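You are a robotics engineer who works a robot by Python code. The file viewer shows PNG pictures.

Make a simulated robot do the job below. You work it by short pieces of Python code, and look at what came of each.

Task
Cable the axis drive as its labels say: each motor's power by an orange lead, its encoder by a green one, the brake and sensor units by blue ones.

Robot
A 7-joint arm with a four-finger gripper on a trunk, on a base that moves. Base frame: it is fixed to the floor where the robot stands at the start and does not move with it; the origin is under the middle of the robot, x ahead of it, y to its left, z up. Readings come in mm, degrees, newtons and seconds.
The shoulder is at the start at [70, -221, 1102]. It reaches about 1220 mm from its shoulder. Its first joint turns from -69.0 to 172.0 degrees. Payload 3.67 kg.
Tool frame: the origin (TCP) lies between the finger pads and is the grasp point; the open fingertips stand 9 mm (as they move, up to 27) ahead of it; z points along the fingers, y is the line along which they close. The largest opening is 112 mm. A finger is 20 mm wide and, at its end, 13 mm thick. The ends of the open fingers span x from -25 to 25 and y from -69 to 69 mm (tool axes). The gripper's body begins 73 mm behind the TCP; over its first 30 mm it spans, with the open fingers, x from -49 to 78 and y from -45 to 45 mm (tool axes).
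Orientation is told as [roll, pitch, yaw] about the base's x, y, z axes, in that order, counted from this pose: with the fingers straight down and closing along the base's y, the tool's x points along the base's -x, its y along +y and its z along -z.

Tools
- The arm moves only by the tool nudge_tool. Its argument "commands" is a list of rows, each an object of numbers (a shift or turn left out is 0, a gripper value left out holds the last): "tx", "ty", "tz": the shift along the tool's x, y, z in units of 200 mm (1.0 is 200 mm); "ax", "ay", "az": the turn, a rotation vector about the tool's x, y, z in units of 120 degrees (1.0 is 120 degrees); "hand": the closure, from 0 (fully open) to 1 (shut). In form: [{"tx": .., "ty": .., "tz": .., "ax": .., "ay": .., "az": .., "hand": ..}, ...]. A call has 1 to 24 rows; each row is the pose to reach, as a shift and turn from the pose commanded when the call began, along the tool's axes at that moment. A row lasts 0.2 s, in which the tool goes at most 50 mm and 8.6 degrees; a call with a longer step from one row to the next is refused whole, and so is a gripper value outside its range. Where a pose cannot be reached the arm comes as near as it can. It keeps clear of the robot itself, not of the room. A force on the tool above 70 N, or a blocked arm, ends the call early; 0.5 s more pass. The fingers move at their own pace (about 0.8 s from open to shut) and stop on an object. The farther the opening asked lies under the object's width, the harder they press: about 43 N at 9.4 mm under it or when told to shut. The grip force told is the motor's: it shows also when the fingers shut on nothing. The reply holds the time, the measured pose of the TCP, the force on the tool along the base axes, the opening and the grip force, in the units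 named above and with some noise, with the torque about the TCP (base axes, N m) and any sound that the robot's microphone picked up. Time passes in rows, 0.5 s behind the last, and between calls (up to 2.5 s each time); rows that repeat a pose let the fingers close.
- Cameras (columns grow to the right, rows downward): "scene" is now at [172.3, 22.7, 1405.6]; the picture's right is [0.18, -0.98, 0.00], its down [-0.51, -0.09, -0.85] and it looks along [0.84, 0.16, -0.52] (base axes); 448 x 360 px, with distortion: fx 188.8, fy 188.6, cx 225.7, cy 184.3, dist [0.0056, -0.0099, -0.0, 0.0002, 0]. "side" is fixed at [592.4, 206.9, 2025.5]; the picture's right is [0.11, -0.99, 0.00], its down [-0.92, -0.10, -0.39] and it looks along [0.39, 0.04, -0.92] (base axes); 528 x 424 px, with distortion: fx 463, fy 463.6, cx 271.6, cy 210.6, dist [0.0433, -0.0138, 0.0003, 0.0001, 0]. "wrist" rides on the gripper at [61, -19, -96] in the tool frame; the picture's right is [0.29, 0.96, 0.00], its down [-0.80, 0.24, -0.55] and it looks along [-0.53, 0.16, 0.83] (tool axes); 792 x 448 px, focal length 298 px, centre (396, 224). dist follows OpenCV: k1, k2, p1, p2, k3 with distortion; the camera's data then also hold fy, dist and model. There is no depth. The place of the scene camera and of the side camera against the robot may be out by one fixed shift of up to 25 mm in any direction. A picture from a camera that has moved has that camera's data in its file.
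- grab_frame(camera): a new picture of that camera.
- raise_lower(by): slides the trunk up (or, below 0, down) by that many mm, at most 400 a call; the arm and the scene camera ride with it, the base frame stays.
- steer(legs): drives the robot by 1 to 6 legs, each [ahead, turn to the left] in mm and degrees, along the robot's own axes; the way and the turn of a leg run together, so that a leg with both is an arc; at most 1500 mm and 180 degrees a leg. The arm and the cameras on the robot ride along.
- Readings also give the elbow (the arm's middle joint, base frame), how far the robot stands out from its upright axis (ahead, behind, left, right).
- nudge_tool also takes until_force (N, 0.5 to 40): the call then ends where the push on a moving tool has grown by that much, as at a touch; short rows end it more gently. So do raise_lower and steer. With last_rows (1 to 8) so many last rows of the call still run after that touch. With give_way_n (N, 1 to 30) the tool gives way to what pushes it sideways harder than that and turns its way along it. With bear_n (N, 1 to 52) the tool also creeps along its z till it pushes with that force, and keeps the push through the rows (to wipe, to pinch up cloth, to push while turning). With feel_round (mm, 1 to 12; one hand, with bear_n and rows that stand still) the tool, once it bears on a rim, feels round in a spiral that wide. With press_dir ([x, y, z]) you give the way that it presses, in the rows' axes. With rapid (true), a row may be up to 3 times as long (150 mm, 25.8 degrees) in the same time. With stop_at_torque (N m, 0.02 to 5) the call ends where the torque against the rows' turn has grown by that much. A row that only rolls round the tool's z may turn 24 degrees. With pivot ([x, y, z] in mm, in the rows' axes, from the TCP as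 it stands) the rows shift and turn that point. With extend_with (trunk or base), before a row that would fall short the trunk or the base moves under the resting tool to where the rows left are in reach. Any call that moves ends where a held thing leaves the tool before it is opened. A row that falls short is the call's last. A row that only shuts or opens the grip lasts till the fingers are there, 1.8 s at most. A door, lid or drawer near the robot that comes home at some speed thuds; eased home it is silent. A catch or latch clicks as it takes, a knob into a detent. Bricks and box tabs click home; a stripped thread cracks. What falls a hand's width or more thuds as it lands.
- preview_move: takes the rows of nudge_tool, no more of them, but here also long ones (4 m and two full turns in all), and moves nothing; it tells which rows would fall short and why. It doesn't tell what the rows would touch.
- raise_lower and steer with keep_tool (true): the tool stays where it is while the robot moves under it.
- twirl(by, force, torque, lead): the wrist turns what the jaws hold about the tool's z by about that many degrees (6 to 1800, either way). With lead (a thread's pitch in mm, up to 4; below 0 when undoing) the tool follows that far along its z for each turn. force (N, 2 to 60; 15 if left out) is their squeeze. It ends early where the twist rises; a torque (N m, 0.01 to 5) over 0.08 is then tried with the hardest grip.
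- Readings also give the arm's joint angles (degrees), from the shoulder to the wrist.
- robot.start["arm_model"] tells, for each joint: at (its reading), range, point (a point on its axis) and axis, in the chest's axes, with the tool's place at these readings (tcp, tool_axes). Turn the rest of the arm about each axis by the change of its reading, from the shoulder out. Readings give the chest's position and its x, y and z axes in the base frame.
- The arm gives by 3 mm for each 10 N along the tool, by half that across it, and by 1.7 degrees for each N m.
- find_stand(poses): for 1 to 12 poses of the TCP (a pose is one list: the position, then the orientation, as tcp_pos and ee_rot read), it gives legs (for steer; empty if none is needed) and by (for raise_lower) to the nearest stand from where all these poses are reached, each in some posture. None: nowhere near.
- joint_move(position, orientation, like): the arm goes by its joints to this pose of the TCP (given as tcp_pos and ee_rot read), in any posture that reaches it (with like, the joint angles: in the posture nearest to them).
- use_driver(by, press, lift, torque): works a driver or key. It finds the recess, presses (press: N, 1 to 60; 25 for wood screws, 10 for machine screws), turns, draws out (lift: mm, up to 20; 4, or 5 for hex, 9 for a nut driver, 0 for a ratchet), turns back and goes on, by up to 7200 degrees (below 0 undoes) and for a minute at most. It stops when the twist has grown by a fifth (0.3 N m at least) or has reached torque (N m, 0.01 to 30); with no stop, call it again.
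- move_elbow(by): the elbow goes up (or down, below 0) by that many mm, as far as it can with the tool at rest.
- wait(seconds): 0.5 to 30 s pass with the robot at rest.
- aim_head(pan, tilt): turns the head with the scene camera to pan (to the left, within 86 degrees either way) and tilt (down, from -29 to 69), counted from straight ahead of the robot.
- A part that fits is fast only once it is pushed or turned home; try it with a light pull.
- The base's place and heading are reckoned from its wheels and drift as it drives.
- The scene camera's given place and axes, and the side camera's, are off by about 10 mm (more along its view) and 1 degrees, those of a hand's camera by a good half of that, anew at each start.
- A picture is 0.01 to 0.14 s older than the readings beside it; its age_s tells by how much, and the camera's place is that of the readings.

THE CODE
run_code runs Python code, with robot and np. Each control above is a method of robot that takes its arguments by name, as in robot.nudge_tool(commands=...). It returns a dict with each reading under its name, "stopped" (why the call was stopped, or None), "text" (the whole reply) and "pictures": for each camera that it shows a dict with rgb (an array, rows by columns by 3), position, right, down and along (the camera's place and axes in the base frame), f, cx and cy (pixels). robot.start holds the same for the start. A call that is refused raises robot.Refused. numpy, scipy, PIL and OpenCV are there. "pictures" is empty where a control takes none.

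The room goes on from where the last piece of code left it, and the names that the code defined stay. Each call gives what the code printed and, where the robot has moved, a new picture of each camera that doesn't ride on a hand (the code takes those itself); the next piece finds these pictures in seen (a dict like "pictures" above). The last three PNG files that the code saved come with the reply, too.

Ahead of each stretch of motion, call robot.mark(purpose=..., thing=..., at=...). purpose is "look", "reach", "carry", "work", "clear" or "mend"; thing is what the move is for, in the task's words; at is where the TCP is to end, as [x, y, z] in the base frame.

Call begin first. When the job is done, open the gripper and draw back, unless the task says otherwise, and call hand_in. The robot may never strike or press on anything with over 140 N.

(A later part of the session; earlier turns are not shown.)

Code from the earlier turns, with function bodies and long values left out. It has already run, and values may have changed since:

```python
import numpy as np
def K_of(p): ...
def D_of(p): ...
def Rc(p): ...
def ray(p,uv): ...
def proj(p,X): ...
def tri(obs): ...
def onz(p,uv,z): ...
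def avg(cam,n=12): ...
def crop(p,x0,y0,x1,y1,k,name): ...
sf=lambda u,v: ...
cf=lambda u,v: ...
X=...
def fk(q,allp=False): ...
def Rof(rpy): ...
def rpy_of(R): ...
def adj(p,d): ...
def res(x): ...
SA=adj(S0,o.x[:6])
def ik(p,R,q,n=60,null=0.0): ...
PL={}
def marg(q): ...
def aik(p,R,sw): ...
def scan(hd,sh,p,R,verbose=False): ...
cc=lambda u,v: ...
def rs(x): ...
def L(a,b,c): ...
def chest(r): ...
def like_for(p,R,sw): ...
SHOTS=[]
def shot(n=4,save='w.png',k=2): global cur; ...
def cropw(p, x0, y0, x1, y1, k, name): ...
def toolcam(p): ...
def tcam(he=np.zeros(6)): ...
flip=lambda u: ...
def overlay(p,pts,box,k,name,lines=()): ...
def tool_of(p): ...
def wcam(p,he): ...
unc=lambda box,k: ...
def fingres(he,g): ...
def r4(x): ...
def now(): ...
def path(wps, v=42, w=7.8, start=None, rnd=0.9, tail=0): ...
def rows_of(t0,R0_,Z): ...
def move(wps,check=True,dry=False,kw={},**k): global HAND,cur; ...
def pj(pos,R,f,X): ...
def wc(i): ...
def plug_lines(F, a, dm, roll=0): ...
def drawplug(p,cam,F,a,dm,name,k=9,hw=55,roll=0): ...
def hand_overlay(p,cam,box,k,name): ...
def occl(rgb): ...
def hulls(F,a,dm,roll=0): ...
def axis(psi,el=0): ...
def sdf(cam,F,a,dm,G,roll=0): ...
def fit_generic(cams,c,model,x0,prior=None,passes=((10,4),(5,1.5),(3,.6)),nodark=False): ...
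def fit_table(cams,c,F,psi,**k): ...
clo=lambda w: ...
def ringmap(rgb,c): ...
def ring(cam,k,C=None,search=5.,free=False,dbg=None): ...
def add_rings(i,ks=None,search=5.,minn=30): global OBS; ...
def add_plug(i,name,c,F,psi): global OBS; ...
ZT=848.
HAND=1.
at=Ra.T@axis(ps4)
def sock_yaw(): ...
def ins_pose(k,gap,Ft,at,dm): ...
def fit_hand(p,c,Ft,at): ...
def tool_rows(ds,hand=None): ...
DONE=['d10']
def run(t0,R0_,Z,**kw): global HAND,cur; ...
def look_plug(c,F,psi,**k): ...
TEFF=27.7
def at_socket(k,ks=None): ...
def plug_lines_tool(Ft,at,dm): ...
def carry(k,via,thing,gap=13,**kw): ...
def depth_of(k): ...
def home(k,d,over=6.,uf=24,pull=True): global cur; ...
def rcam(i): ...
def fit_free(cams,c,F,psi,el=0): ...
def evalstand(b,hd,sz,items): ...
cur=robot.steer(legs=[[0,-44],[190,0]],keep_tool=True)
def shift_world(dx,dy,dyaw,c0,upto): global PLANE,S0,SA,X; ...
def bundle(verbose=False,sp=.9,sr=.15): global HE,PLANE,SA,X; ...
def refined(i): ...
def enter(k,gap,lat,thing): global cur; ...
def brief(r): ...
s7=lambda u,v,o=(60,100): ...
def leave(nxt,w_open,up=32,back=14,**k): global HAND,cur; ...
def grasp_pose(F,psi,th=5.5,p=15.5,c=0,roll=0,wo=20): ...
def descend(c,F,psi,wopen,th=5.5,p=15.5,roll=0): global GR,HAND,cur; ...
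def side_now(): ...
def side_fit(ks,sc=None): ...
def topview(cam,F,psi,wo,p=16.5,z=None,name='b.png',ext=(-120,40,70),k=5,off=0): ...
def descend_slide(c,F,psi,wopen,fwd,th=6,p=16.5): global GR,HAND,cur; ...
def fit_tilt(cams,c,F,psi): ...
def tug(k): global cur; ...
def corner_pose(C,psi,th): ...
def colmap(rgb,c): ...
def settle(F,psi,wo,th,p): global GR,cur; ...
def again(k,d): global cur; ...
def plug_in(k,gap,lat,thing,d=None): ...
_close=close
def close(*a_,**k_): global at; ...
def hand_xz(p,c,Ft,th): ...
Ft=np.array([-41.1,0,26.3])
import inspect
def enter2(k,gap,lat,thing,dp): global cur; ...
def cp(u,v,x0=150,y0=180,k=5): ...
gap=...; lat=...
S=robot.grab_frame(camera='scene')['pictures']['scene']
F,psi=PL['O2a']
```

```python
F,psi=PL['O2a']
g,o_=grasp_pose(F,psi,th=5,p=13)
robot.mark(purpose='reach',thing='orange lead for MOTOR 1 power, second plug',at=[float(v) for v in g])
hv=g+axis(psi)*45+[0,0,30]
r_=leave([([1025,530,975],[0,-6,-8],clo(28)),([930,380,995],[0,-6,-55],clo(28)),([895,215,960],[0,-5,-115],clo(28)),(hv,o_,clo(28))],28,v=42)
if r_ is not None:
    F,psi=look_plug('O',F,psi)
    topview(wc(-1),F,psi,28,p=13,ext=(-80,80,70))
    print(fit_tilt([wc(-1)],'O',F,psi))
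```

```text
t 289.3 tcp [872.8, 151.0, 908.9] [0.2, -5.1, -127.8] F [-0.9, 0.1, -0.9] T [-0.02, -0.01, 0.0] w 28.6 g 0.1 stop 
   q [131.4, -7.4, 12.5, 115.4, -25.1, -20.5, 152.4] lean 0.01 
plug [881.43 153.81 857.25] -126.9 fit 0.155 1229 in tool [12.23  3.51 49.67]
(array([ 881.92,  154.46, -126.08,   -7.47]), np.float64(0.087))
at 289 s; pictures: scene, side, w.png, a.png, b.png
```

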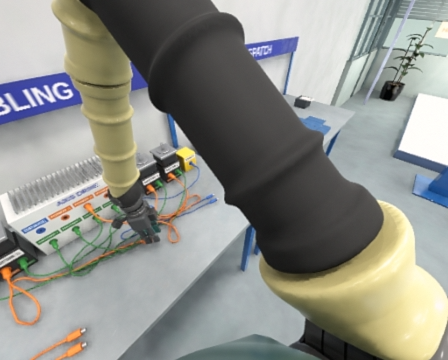

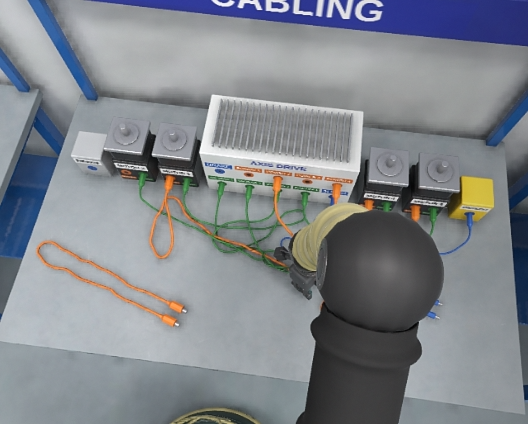

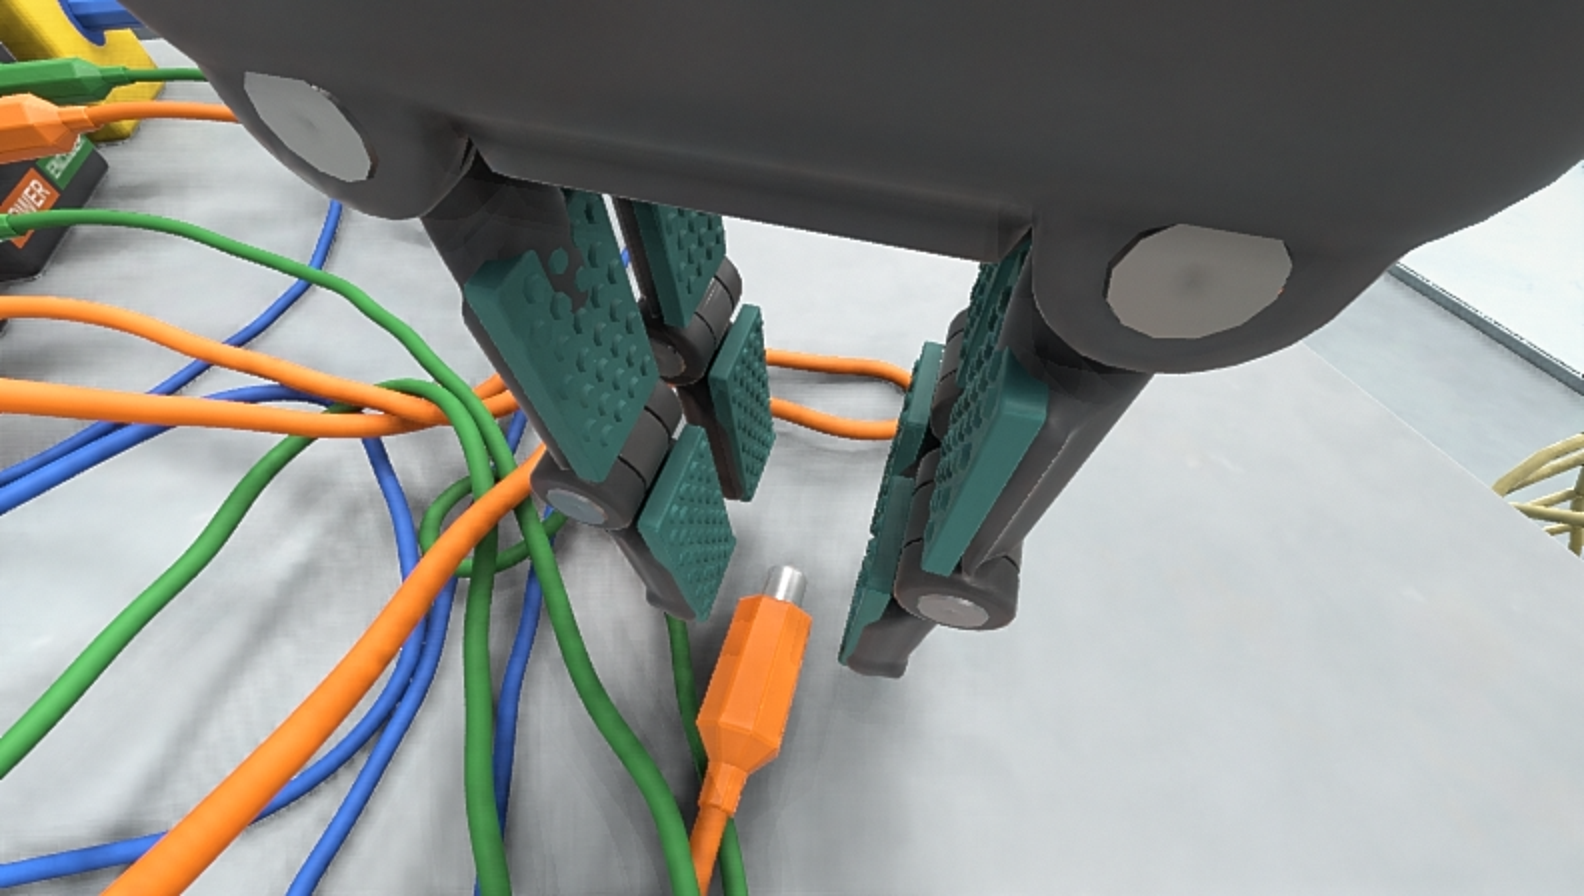

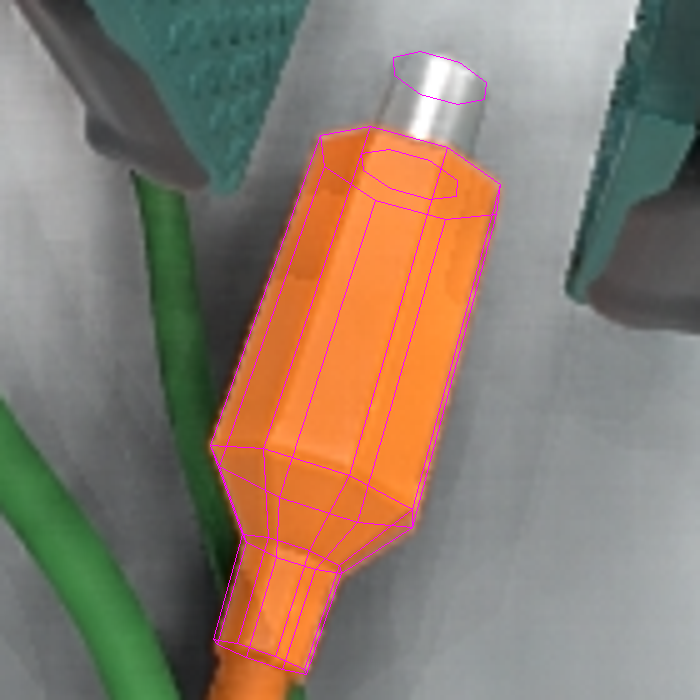

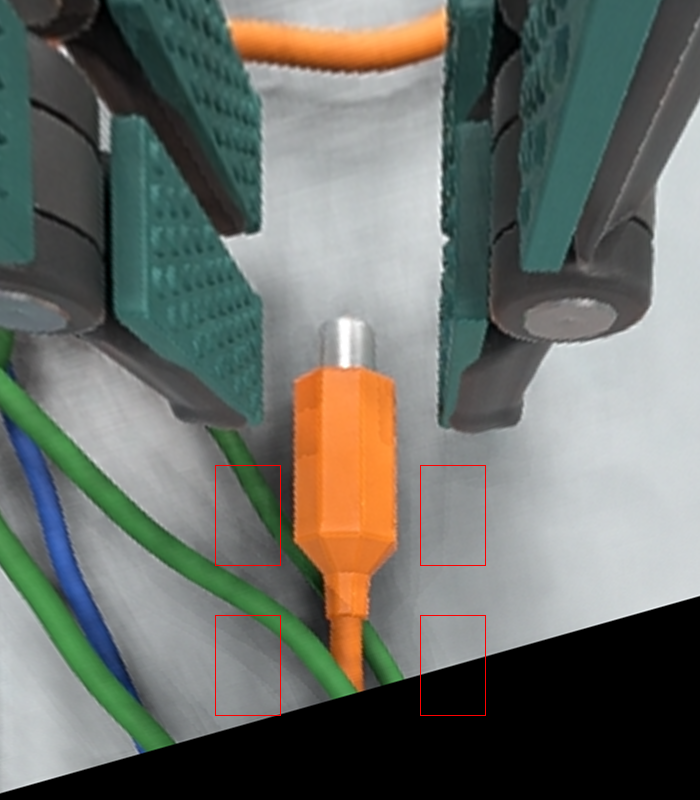

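```python
psi=-126.5
def descend_slide2(c,F,psi,wopen,fwd,th,p):
    global cur,HAND,GR
    g,o_=grasp_pose(F,psi,th,p);a=axis(psi);t,R=tool_of(SHOTS[-1]);h=t[2]-g[2];GR=dict(th=th,roll=0,wo=wopen)
    dz=[h-2,h-5,h-9,14,9,5,2.5,1,-.3,-1.6,-2.9,-4.2,-5.5];fr=[.25,.5,.75,.95]+[1]*9
    Z=[np.r_[t[:2]+(g+a*fwd-t)[:2]*f,g[2]+z,o_,clo(wopen)] for z,f in zip(dz,fr)]
    cur=robot.nudge_tool(commands=rows_of(t,R,Z),until_force=3.5);HAND=clo(wopen);brief(cur)
    dzz=cur['tcp_pos'][2]-g[2];print('touch height error',round(dzz,1))
    if cur['stopped'] is None or abs(dzz)>3.2:return False
    R=now()[1];cur=robot.nudge_tool(commands=tool_rows([R.T@(-a*fwd*f+[0,0,.3]) for f in(.1,.28,.47,.66,.83,.95,1)]));brief(cur);return True
ok=descend_slide2('O',F,psi,28,65,5,13)
if ok:
    F,psi=look_plug('O',F,psi)
    topview(wc(-1),F,psi,28,p=13)
    print(fit_tilt([wc(-1)],'O',F,psi))
```

```text
t 292.1 tcp [867.1, 136.9, 879.4] [0.1, -5.0, -126.4] F [-0.2, -0.1, 0.9] T [0.03, -0.01, 0.0] w 28.6 g 0.0 stop stopped in row 11: the force on the tool changed by as much 
   q [128.6, -7.8, 10.4, 115.3, -25.6, -17.4, 150.6] lean 0.01 
touch height error 1.6
t 293.8 tcp [904.3, 190.3, 879.7] [0.2, -5.1, -126.5] F [-0.6, -3.1, 1.0] T [-0.04, -0.01, -0.07] w 28.6 g 0.8 stop 
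   q [127.5, -11.6, 13.7, 109.5, -21.8, -21.8, 151.5] lean 0.02 
plug [905.69 178.6  857.25] -120.9 fit 0.077 909 in tool [-5.53  6.04 22.17]
(array([ 905.78,  178.82, -120.95,    1.56]), np.float64(0.063))
at 294 s; pictures: scene, side, w.png, a.png, b.png
```

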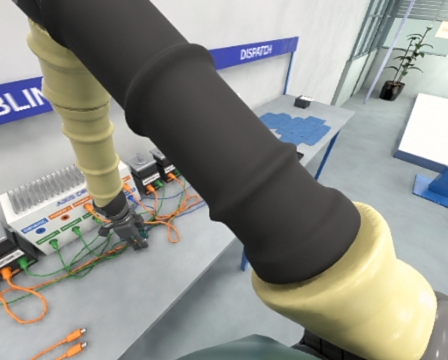

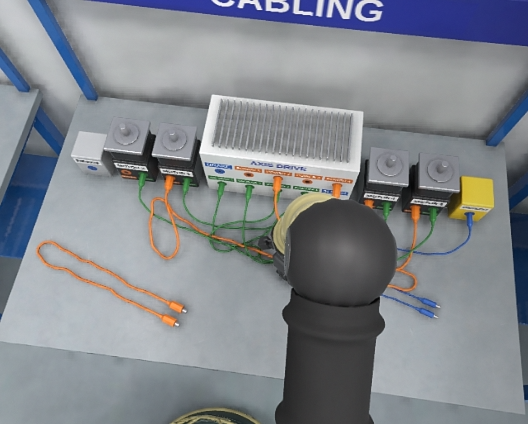

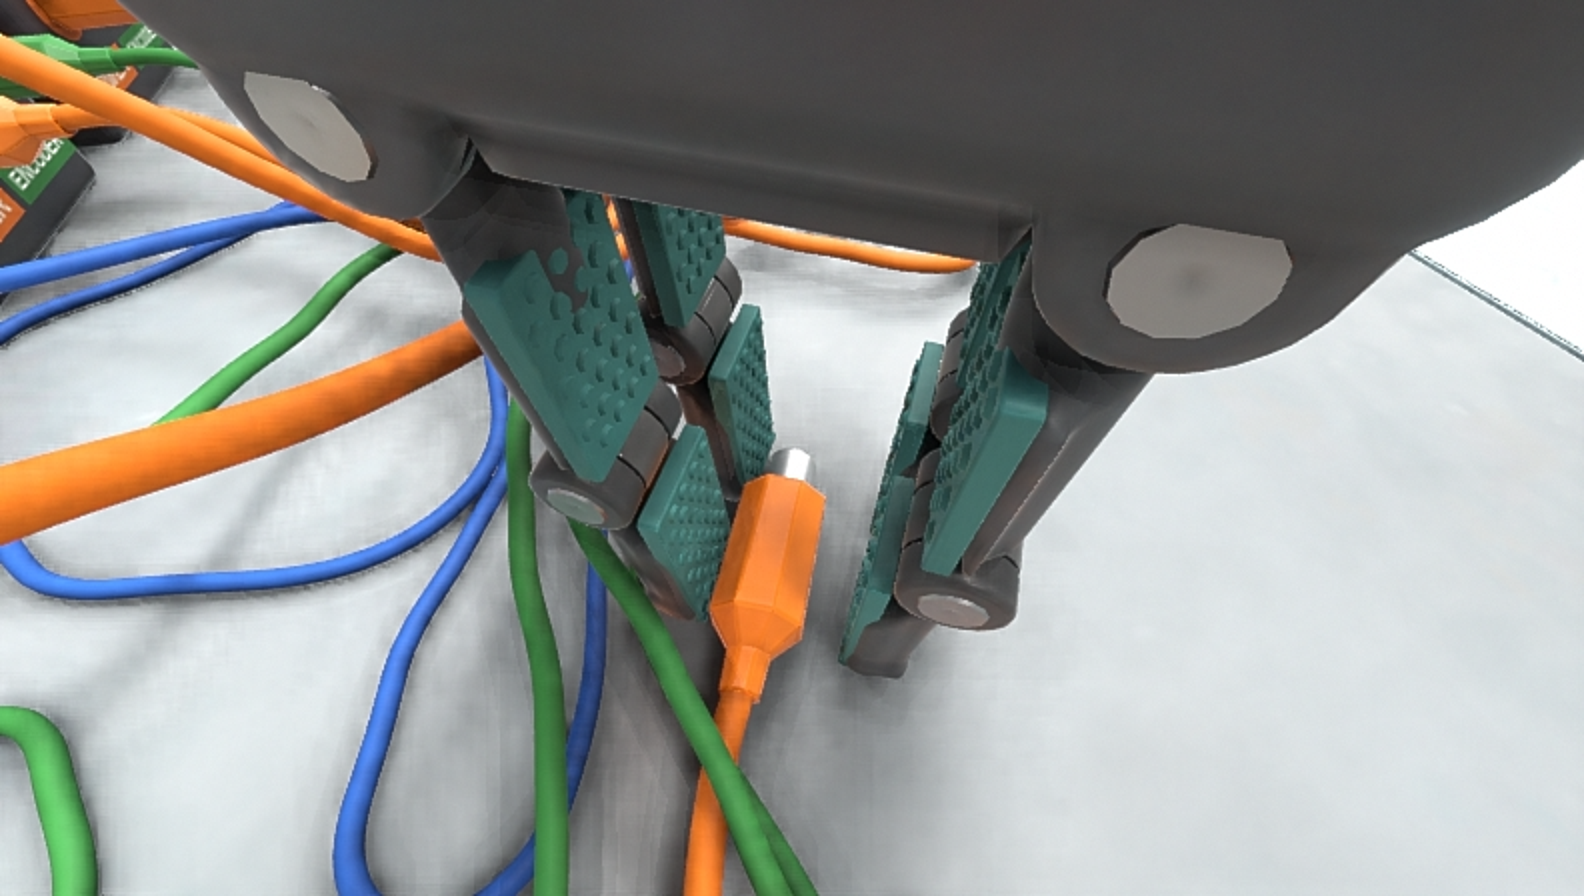

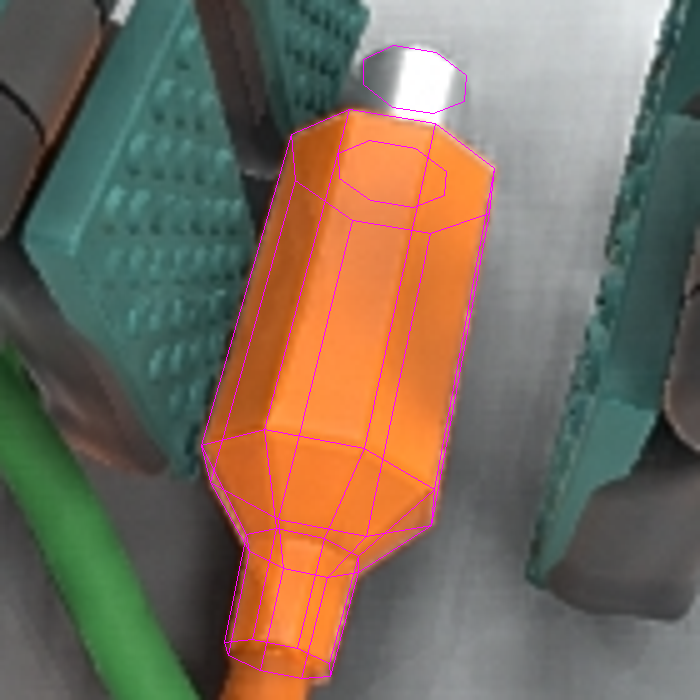

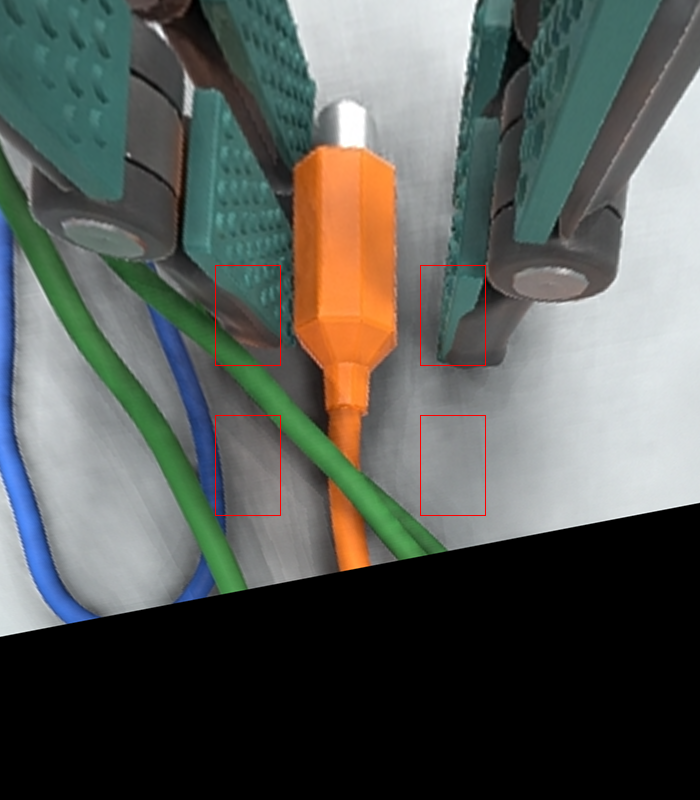

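```python
t,R=now();o_=rpy_of(R);a=axis(-126.5);dv=axis(-136.)*66
robot.mark(purpose='mend',thing='orange plug drawn clear of the green cables',at=[float(v) for v in t+dv])
hp=clo(15.5)
rows=tool_rows([np.zeros(3)],hp)+tool_rows([R.T@(dv*f+[0,0,1.5*min(1,4*f)]) for f in (.08,.25,.45,.65,.83,.95,1)],hp)
cur=robot.nudge_tool(commands=rows);HAND=hp;brief(cur)
W=shot(1)
```

```text
t 296.0 tcp [858.1, 143.4, 880.9] [0.2, -5.0, -126.5] F [-0.1, 0.4, -1.2] T [0.03, -0.03, 0.02] w 18.5 g 6.4 stop 
   q [129.3, -9.0, 10.6, 116.6, -24.5, -16.4, 150.8] lean 0.01
at 296 s; pictures: scene, side, w.png
```

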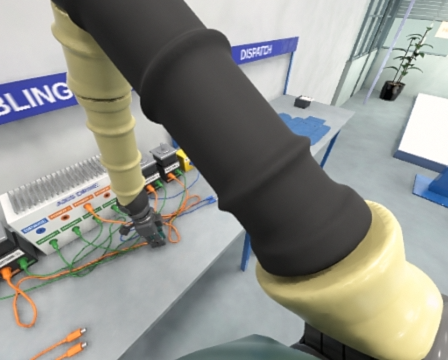

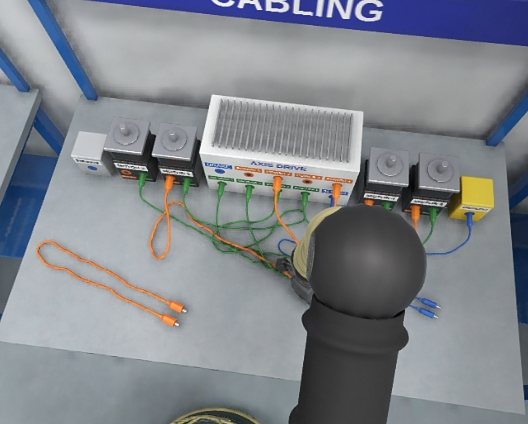

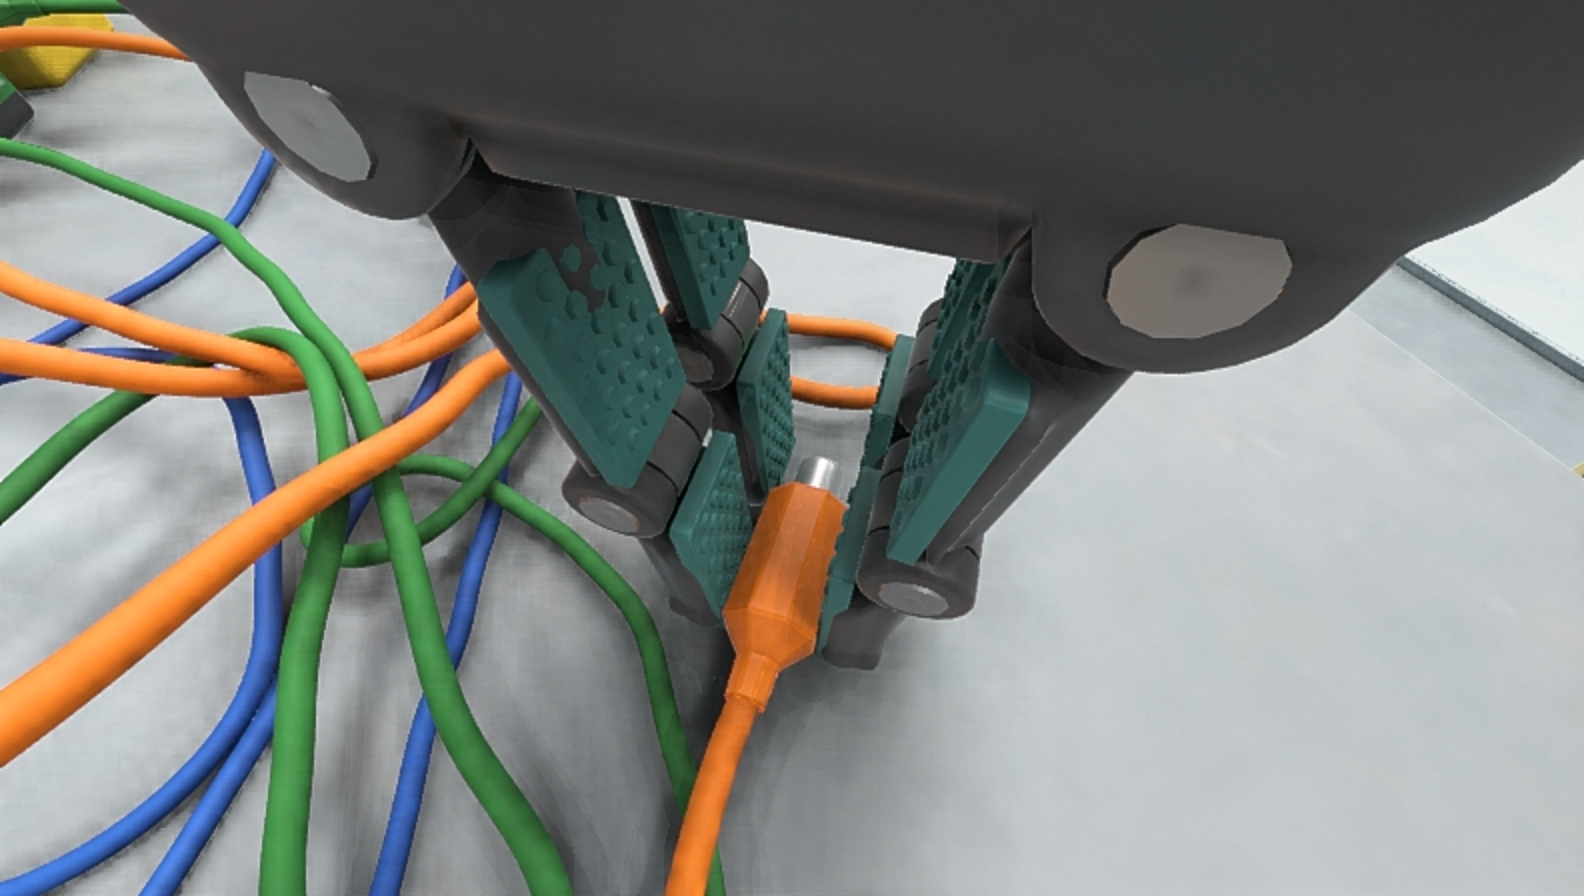

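```python
t,R=tool_of(SHOTS[-1]);e_=rpy_of(R)
F,psi=look_plug('O',t+R@np.array([-4.5,0,22]),-126.5)
topview(wc(-1),F,psi,26,p=13)
R5=Rof([0,-5,psi]);R1=Rof([0,-1,psi]);low=np.array([25,0,TEFF])
t5=t.copy();t5[2]=ZT+1.5-(R5@low)[2]
# plug front as it sits in the hand
print('in tool',R5.T@(F-t5), t[2]-t5[2])
```

```text
plug [853.23 138.11 857.25] -126.7 fit 0.216 643 in tool [-5.87  0.37 24.4 ]
in tool [-6.    0.42 22.63] 1.779417040192243
at 296 s; pictures: w.png, a.png, b.png
```

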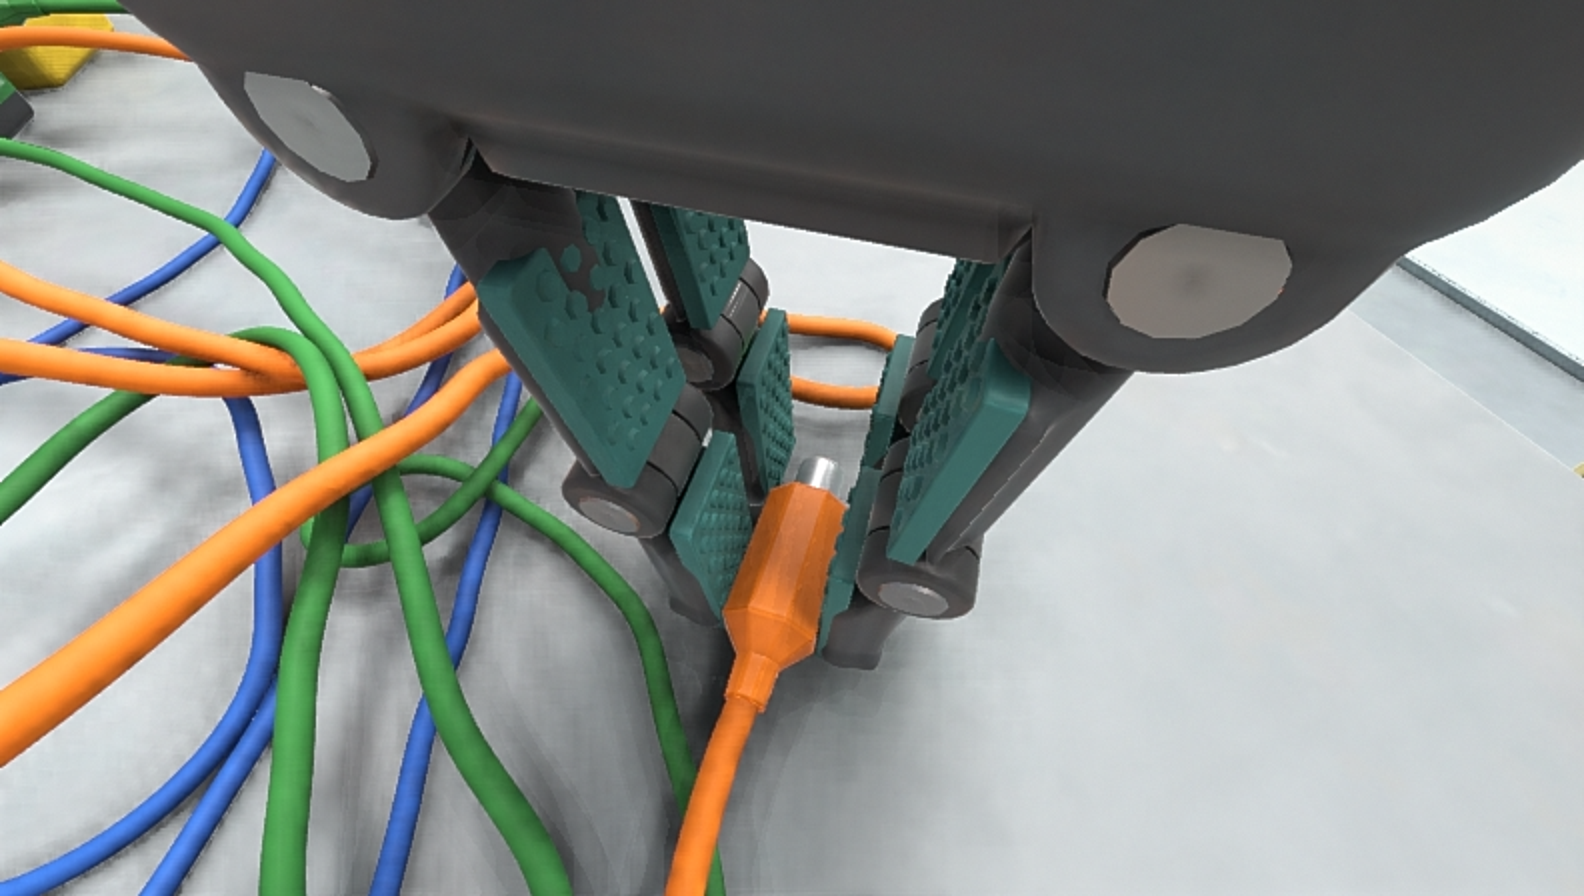

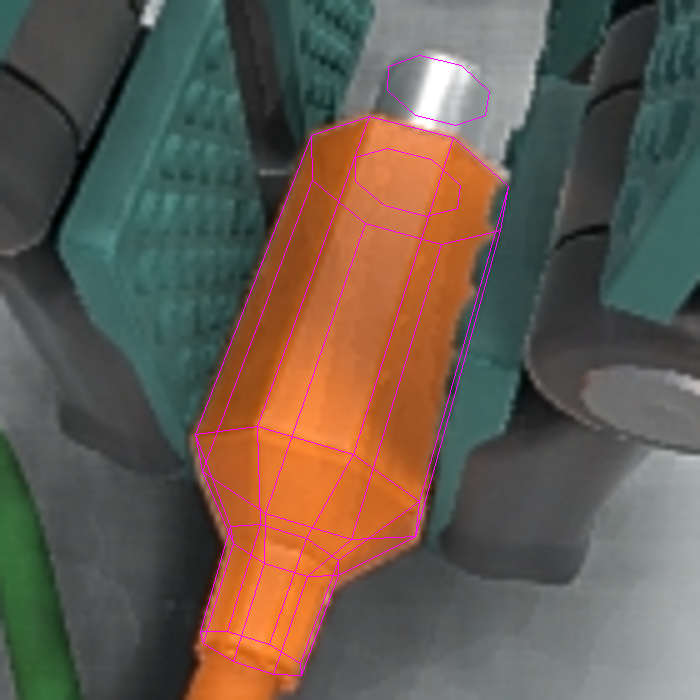

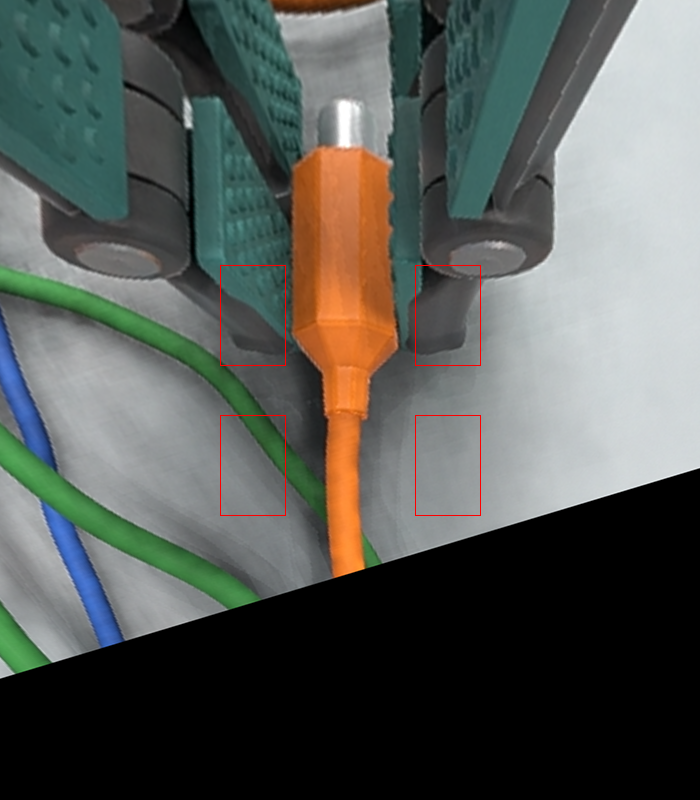

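```python
sc=side_now();crop(sc,190,130,290,210,9,'a.png')
for z in (1020,1030,1040,1050,1060): print(z,proj(SA,np.array([X['d00'][0],X['d00'][1],z])))
g,o_=grasp_pose(F,psi,th=.5,p=13,c=5.5)
robot.mark(purpose='reach',thing='orange lead for MOTOR 1 power, second plug',at=[float(v) for v in g])
t5c=t.copy();t5c[2]=t5[2]   # height known from the touch
Z=[np.r_[t5c,[0,-5,psi],clo(26)],np.r_[t5c+[0,0,2.5],[0,-3,psi],clo(26)]]+[np.r_[t5c[:2]+(g-t5c)[:2]*f,g[2]+dz,o_,clo(26)] for f,dz in((.15,1.5),(.5,1.5),(.85,1),(1,0))]
rows=rows_of(t5c,R5,Z);print(rows[0])
cur=robot.nudge_tool(commands=rows);HAND=clo(26);brief(cur)
F,psi=look_plug('O',F,psi)
topview(wc(-1),F,psi,26,p=13)
print(fit_tilt([wc(-1)],'O',F,psi), 'g',g)
crop(sc,190,130,290,210,9,'c.png')
```

```text
1020 [217.19 160.51]
1030 [216.77 158.49]
1040 [216.34 156.43]
1050 [215.9  154.34]
1060 [215.45 152.21]
{'tx': 0.0, 'ty': 0.0, 'tz': 0.0, 'ax': 0.0, 'ay': 0.0, 'az': 0.0, 'hand': 0.763716814159292}
t 297.9 tcp [876.4, 170.0, 883.6] [0.1, -0.6, -126.5] F [0.3, -0.6, 0.0] T [0.02, -0.02, 0.0] w 26.0 g 0.1 stop 
   q [129.0, -7.6, 12.7, 115.5, -23.2, -14.6, 149.8] lean 0.01 
plug [860.1  137.26 857.25] -126.3 fit 0.08 910 in tool [-34.53   3.98  27.28]
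(array([ 860.16,  137.43, -126.41,    0.77]), np.float64(0.076)) g [876.09 168.75 881.42]
at 298 s; pictures: scene, side, a.png, b.png, c.png
```

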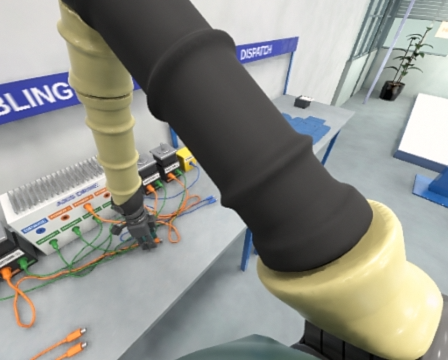

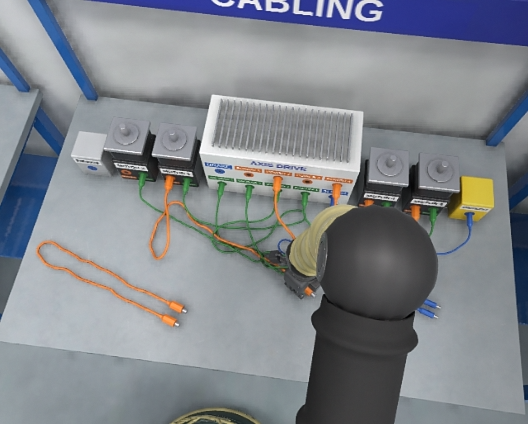

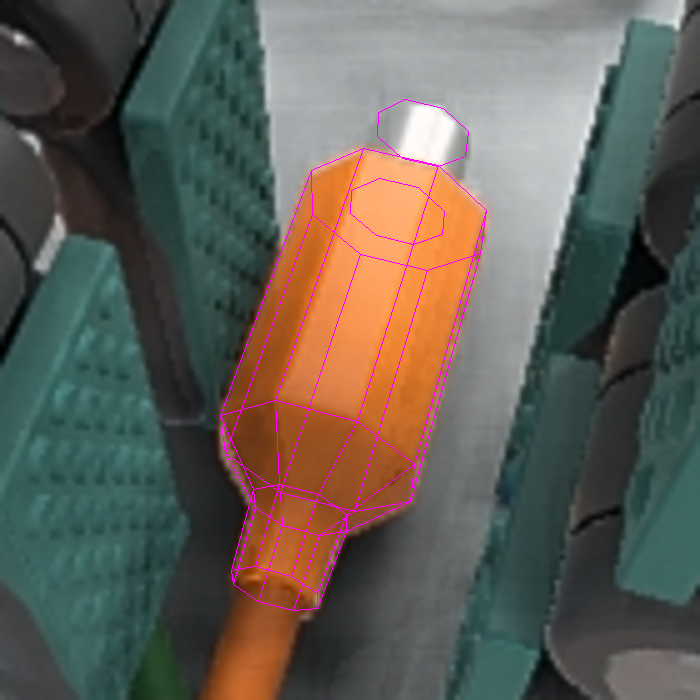

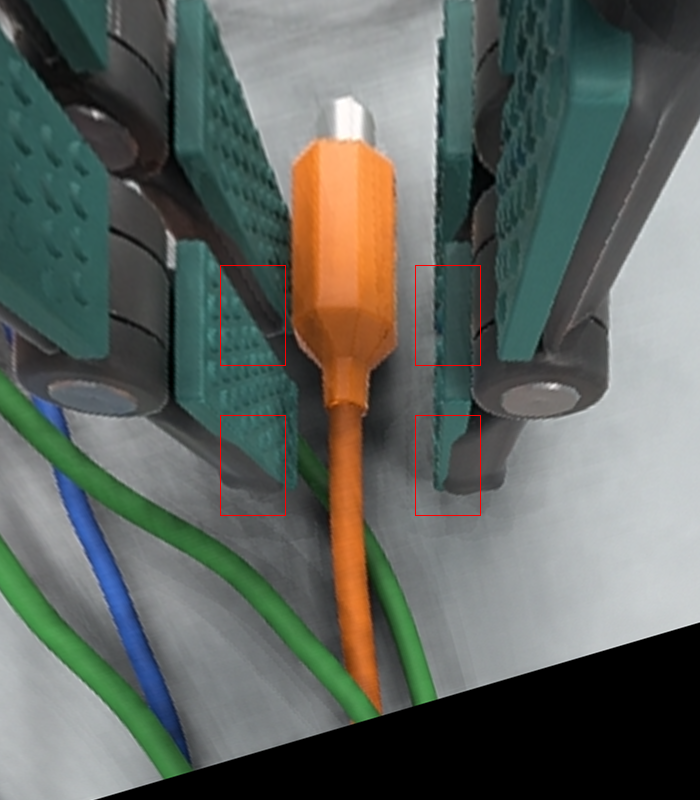

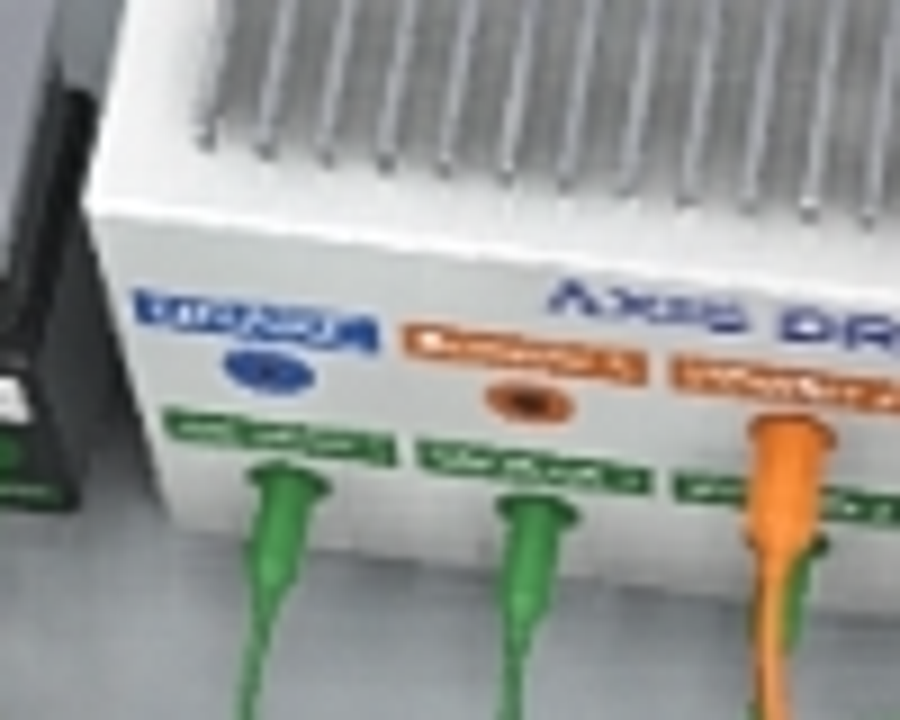

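```python
src=inspect.getsource(_close).replace('def close(','def _closeC(').replace("tn[2]=ZT-(","tn[2]=ZT+GR.get('c',0)-(")
exec(src)
def closeC(*a_,**k_):
    global at
    ok=_closeC(*a_,**k_);Ft[1]=0.;at[1]=0.;at/=np.linalg.norm(at);return ok
GR=dict(th=.5,roll=0,wo=26,c=4.9)
a=axis(psi);s=np.cross([0,0,1.],a)
pre=-a*3.+s*3.+[0,0,-.9]
ok=closeC('O',F,psi,pre=pre);print(ok)
```

```text
t 298.5 tcp [879.7, 169.3, 883.1] [0.1, -0.6, -126.5] F [0.4, 0.9, 0.8] T [-0.02, -0.03, -0.01] w 18.7 g 43.4 stop 
   q [128.7, -7.5, 12.7, 114.9, -23.1, -14.9, 149.6] lean 0.01 
z above contact 1.6
in hand [-35.19   0.02  23.87] [-1.    0.01  0.01] fit 0.109 503
True
at 299 s; pictures: scene, side, b.png
```

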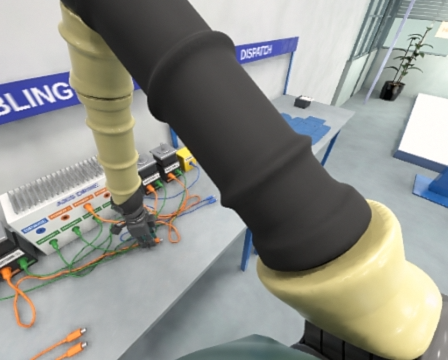

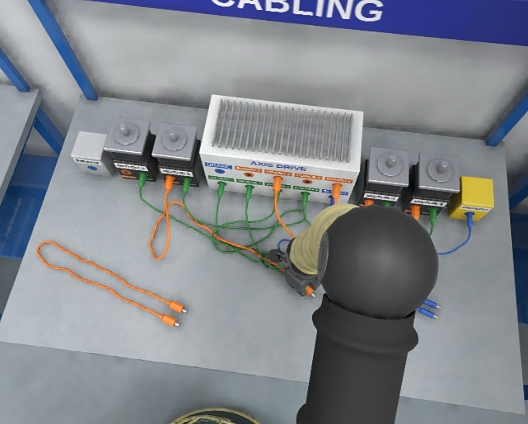

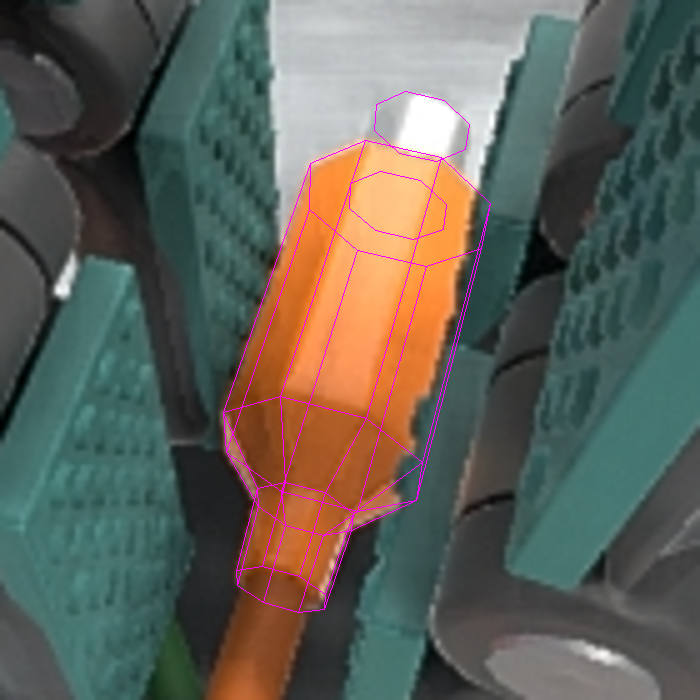

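```python
t,R=now(); carry('d01',[(t+[-6,-2,60],[0,-.5,-122],1),([880,240,1005],[0,-.5,-72],1),([975,320,1000],[0,-.5,-14],1)],'orange lead, second plug to POWER 1 on the drive',v=30,w=7.5)
gap,lat=at_socket('d01')
```

```text
t 303.1 tcp [1056.4, 326.3, 992.3] [-0.1, 0.0, -1.2] F [0.4, -1.6, -0.4] T [-0.07, 0.02, 0.03] w 18.7 g 42.7 stop 
   q [116.0, 2.9, 46.9, 87.2, -55.3, -54.8, 50.7] lean 0.02 
{'mA_p': 36, 'mA_e': 31, 'mB_p': 35, 'mB_e': 47, 'd01': 52, 'd02': 41, 'd03': 78, 'd12': 56, 'd13': 54, 'd14': 40}
BA 33.2 377 he [-5.07  4.04 -2.8  -0.31  0.68  0.18] yaw -1.29 E [-4.17  2.38  0.42] last D [ 0.5  -0.12 -0.25 -0.02 -0.01  0.08] res 0.22
d01 [1115.41  325.38  966.1 ] gap 13.3 lat [-0.03 -1.13 -0.8 ] axis [ 1.   -0.02 -0.01]
at 303 s; pictures: scene, side, w.png, a.png
```

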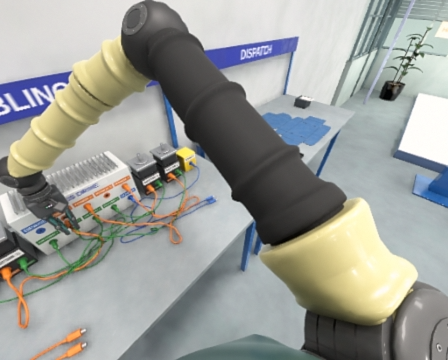

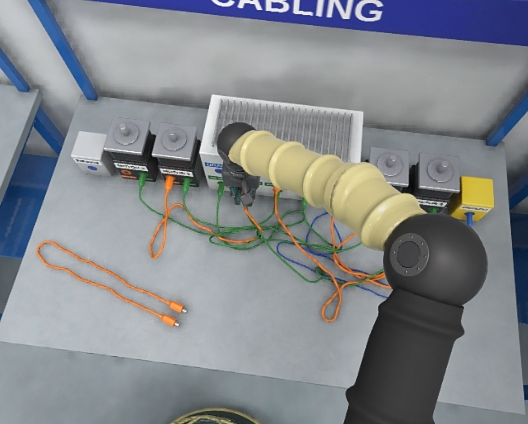

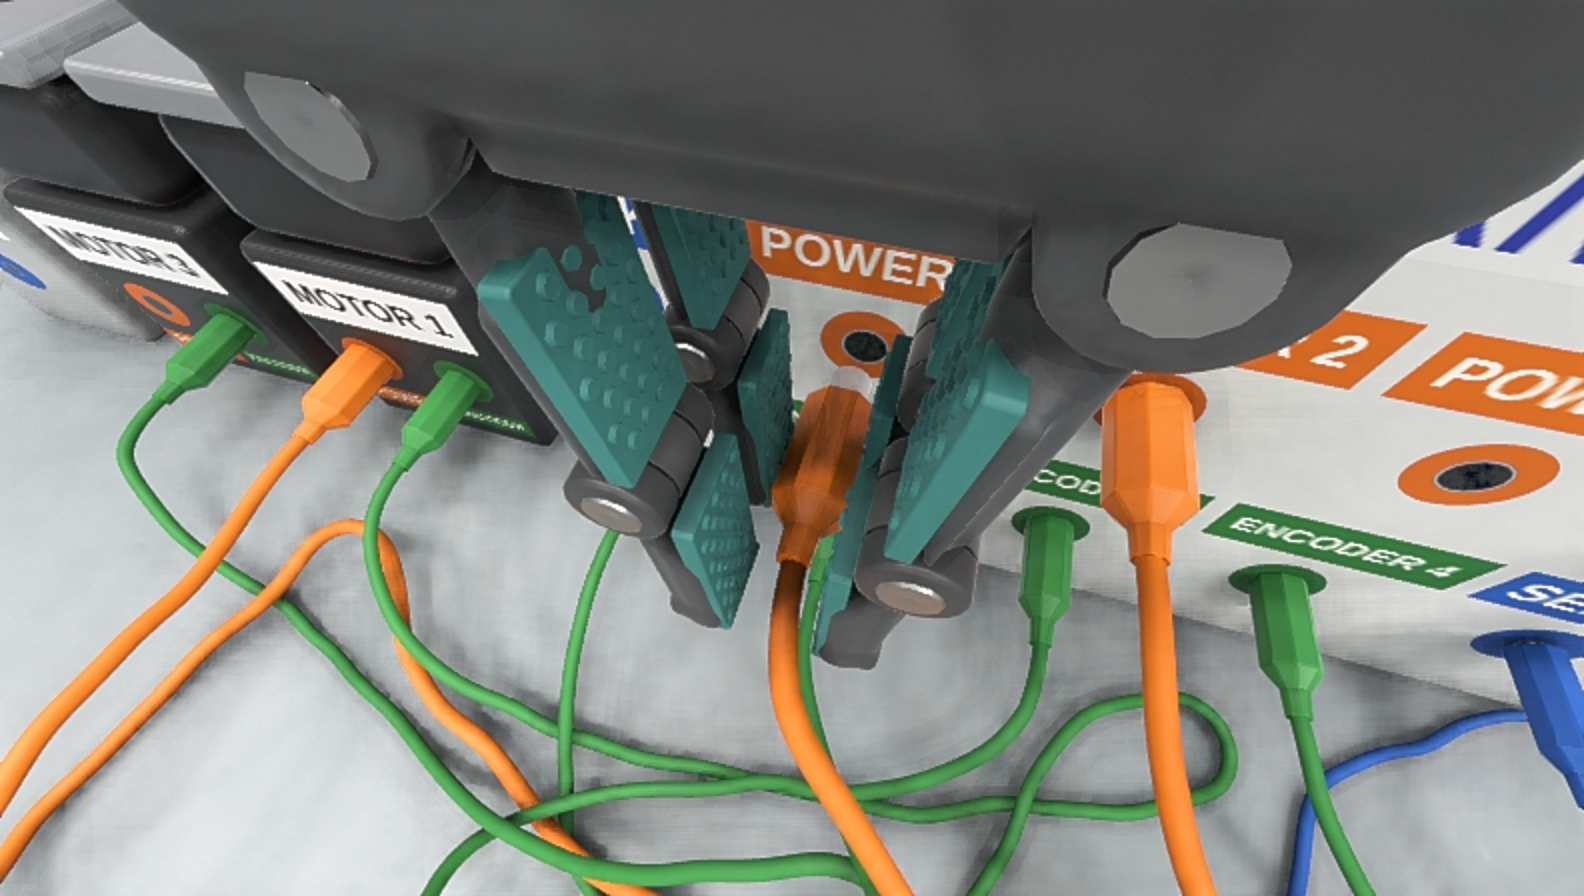

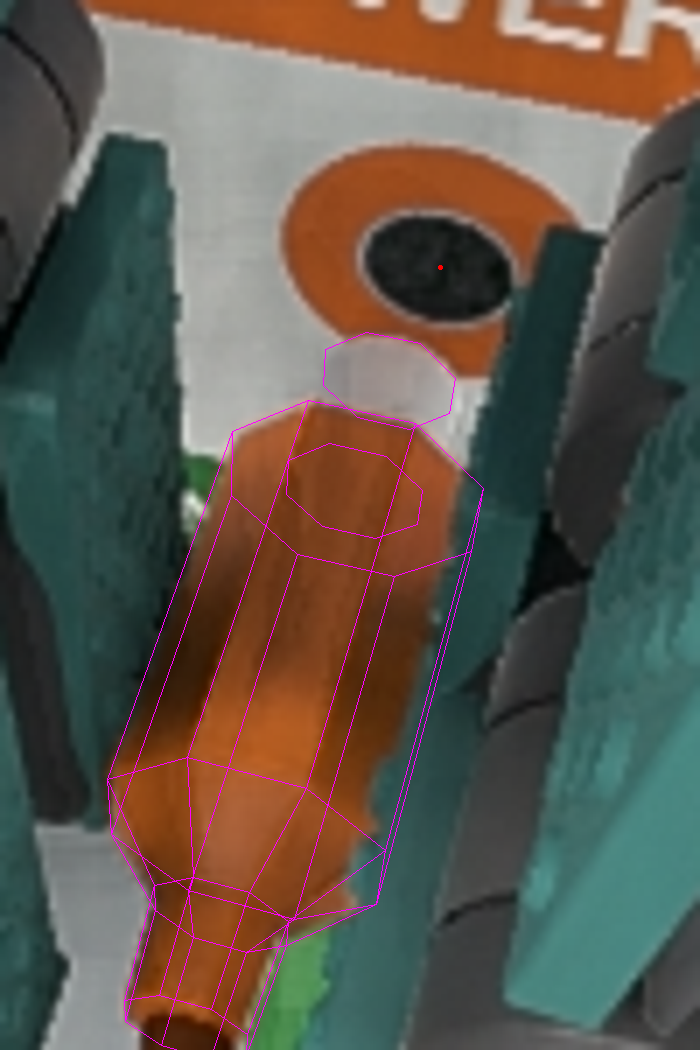

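```python
plug_in('d01',gap,lat+np.array([0,0,.2]),'orange plug into POWER 1 on the drive')
print(DONE)
sc=side_fit(['O1a','O1b'])
crop(sc,20,160,380,340,4,'b.png')
```

```text
t 305.1 tcp [1068.4, 326.7, 990.5] [0.1, 0.2, -1.2] F [-5.0, -1.3, 0.0] T [-0.07, 0.07, 0.02] w 18.7 g 43.0 stop stopped in row 7: the force on the tool changed by as much a
   q [115.1, 2.4, 46.8, 84.8, -54.4, -55.6, 49.0] lean 0.03 
depth -1.1 [ 0.01  0.45 -0.74]
t 306.4 tcp [1068.5, 327.1, 990.2] [0.0, 0.4, -1.2] F [-5.6, -1.1, -0.4] T [-0.04, 0.12, 0.03] w 18.7 g 42.9 stop stopped in row 4: the force on the tool changed by as much a
   q [115.1, 2.3, 46.7, 84.6, -54.0, -55.8, 48.6] lean 0.03 
depth -0.8 [ 0.01  0.32 -1.12]
ON RIM
['d10', 'mB_e', 'd14', 'sens', 'd13', 'mC_e', 'mC_p', 'd04', 'd12', 'mA_e', 'mD_p', 'd02', 'd11', 'mD_e', 'mB_p']
O1a [784.15 453.98 857.25] -109.5 moved 0.2 e 0.12
O1b [750.6  465.5  857.25] -108.5 moved 0.3 e 0.12
at 306 s; pictures: scene, side, w.png, a.png, b.png
```

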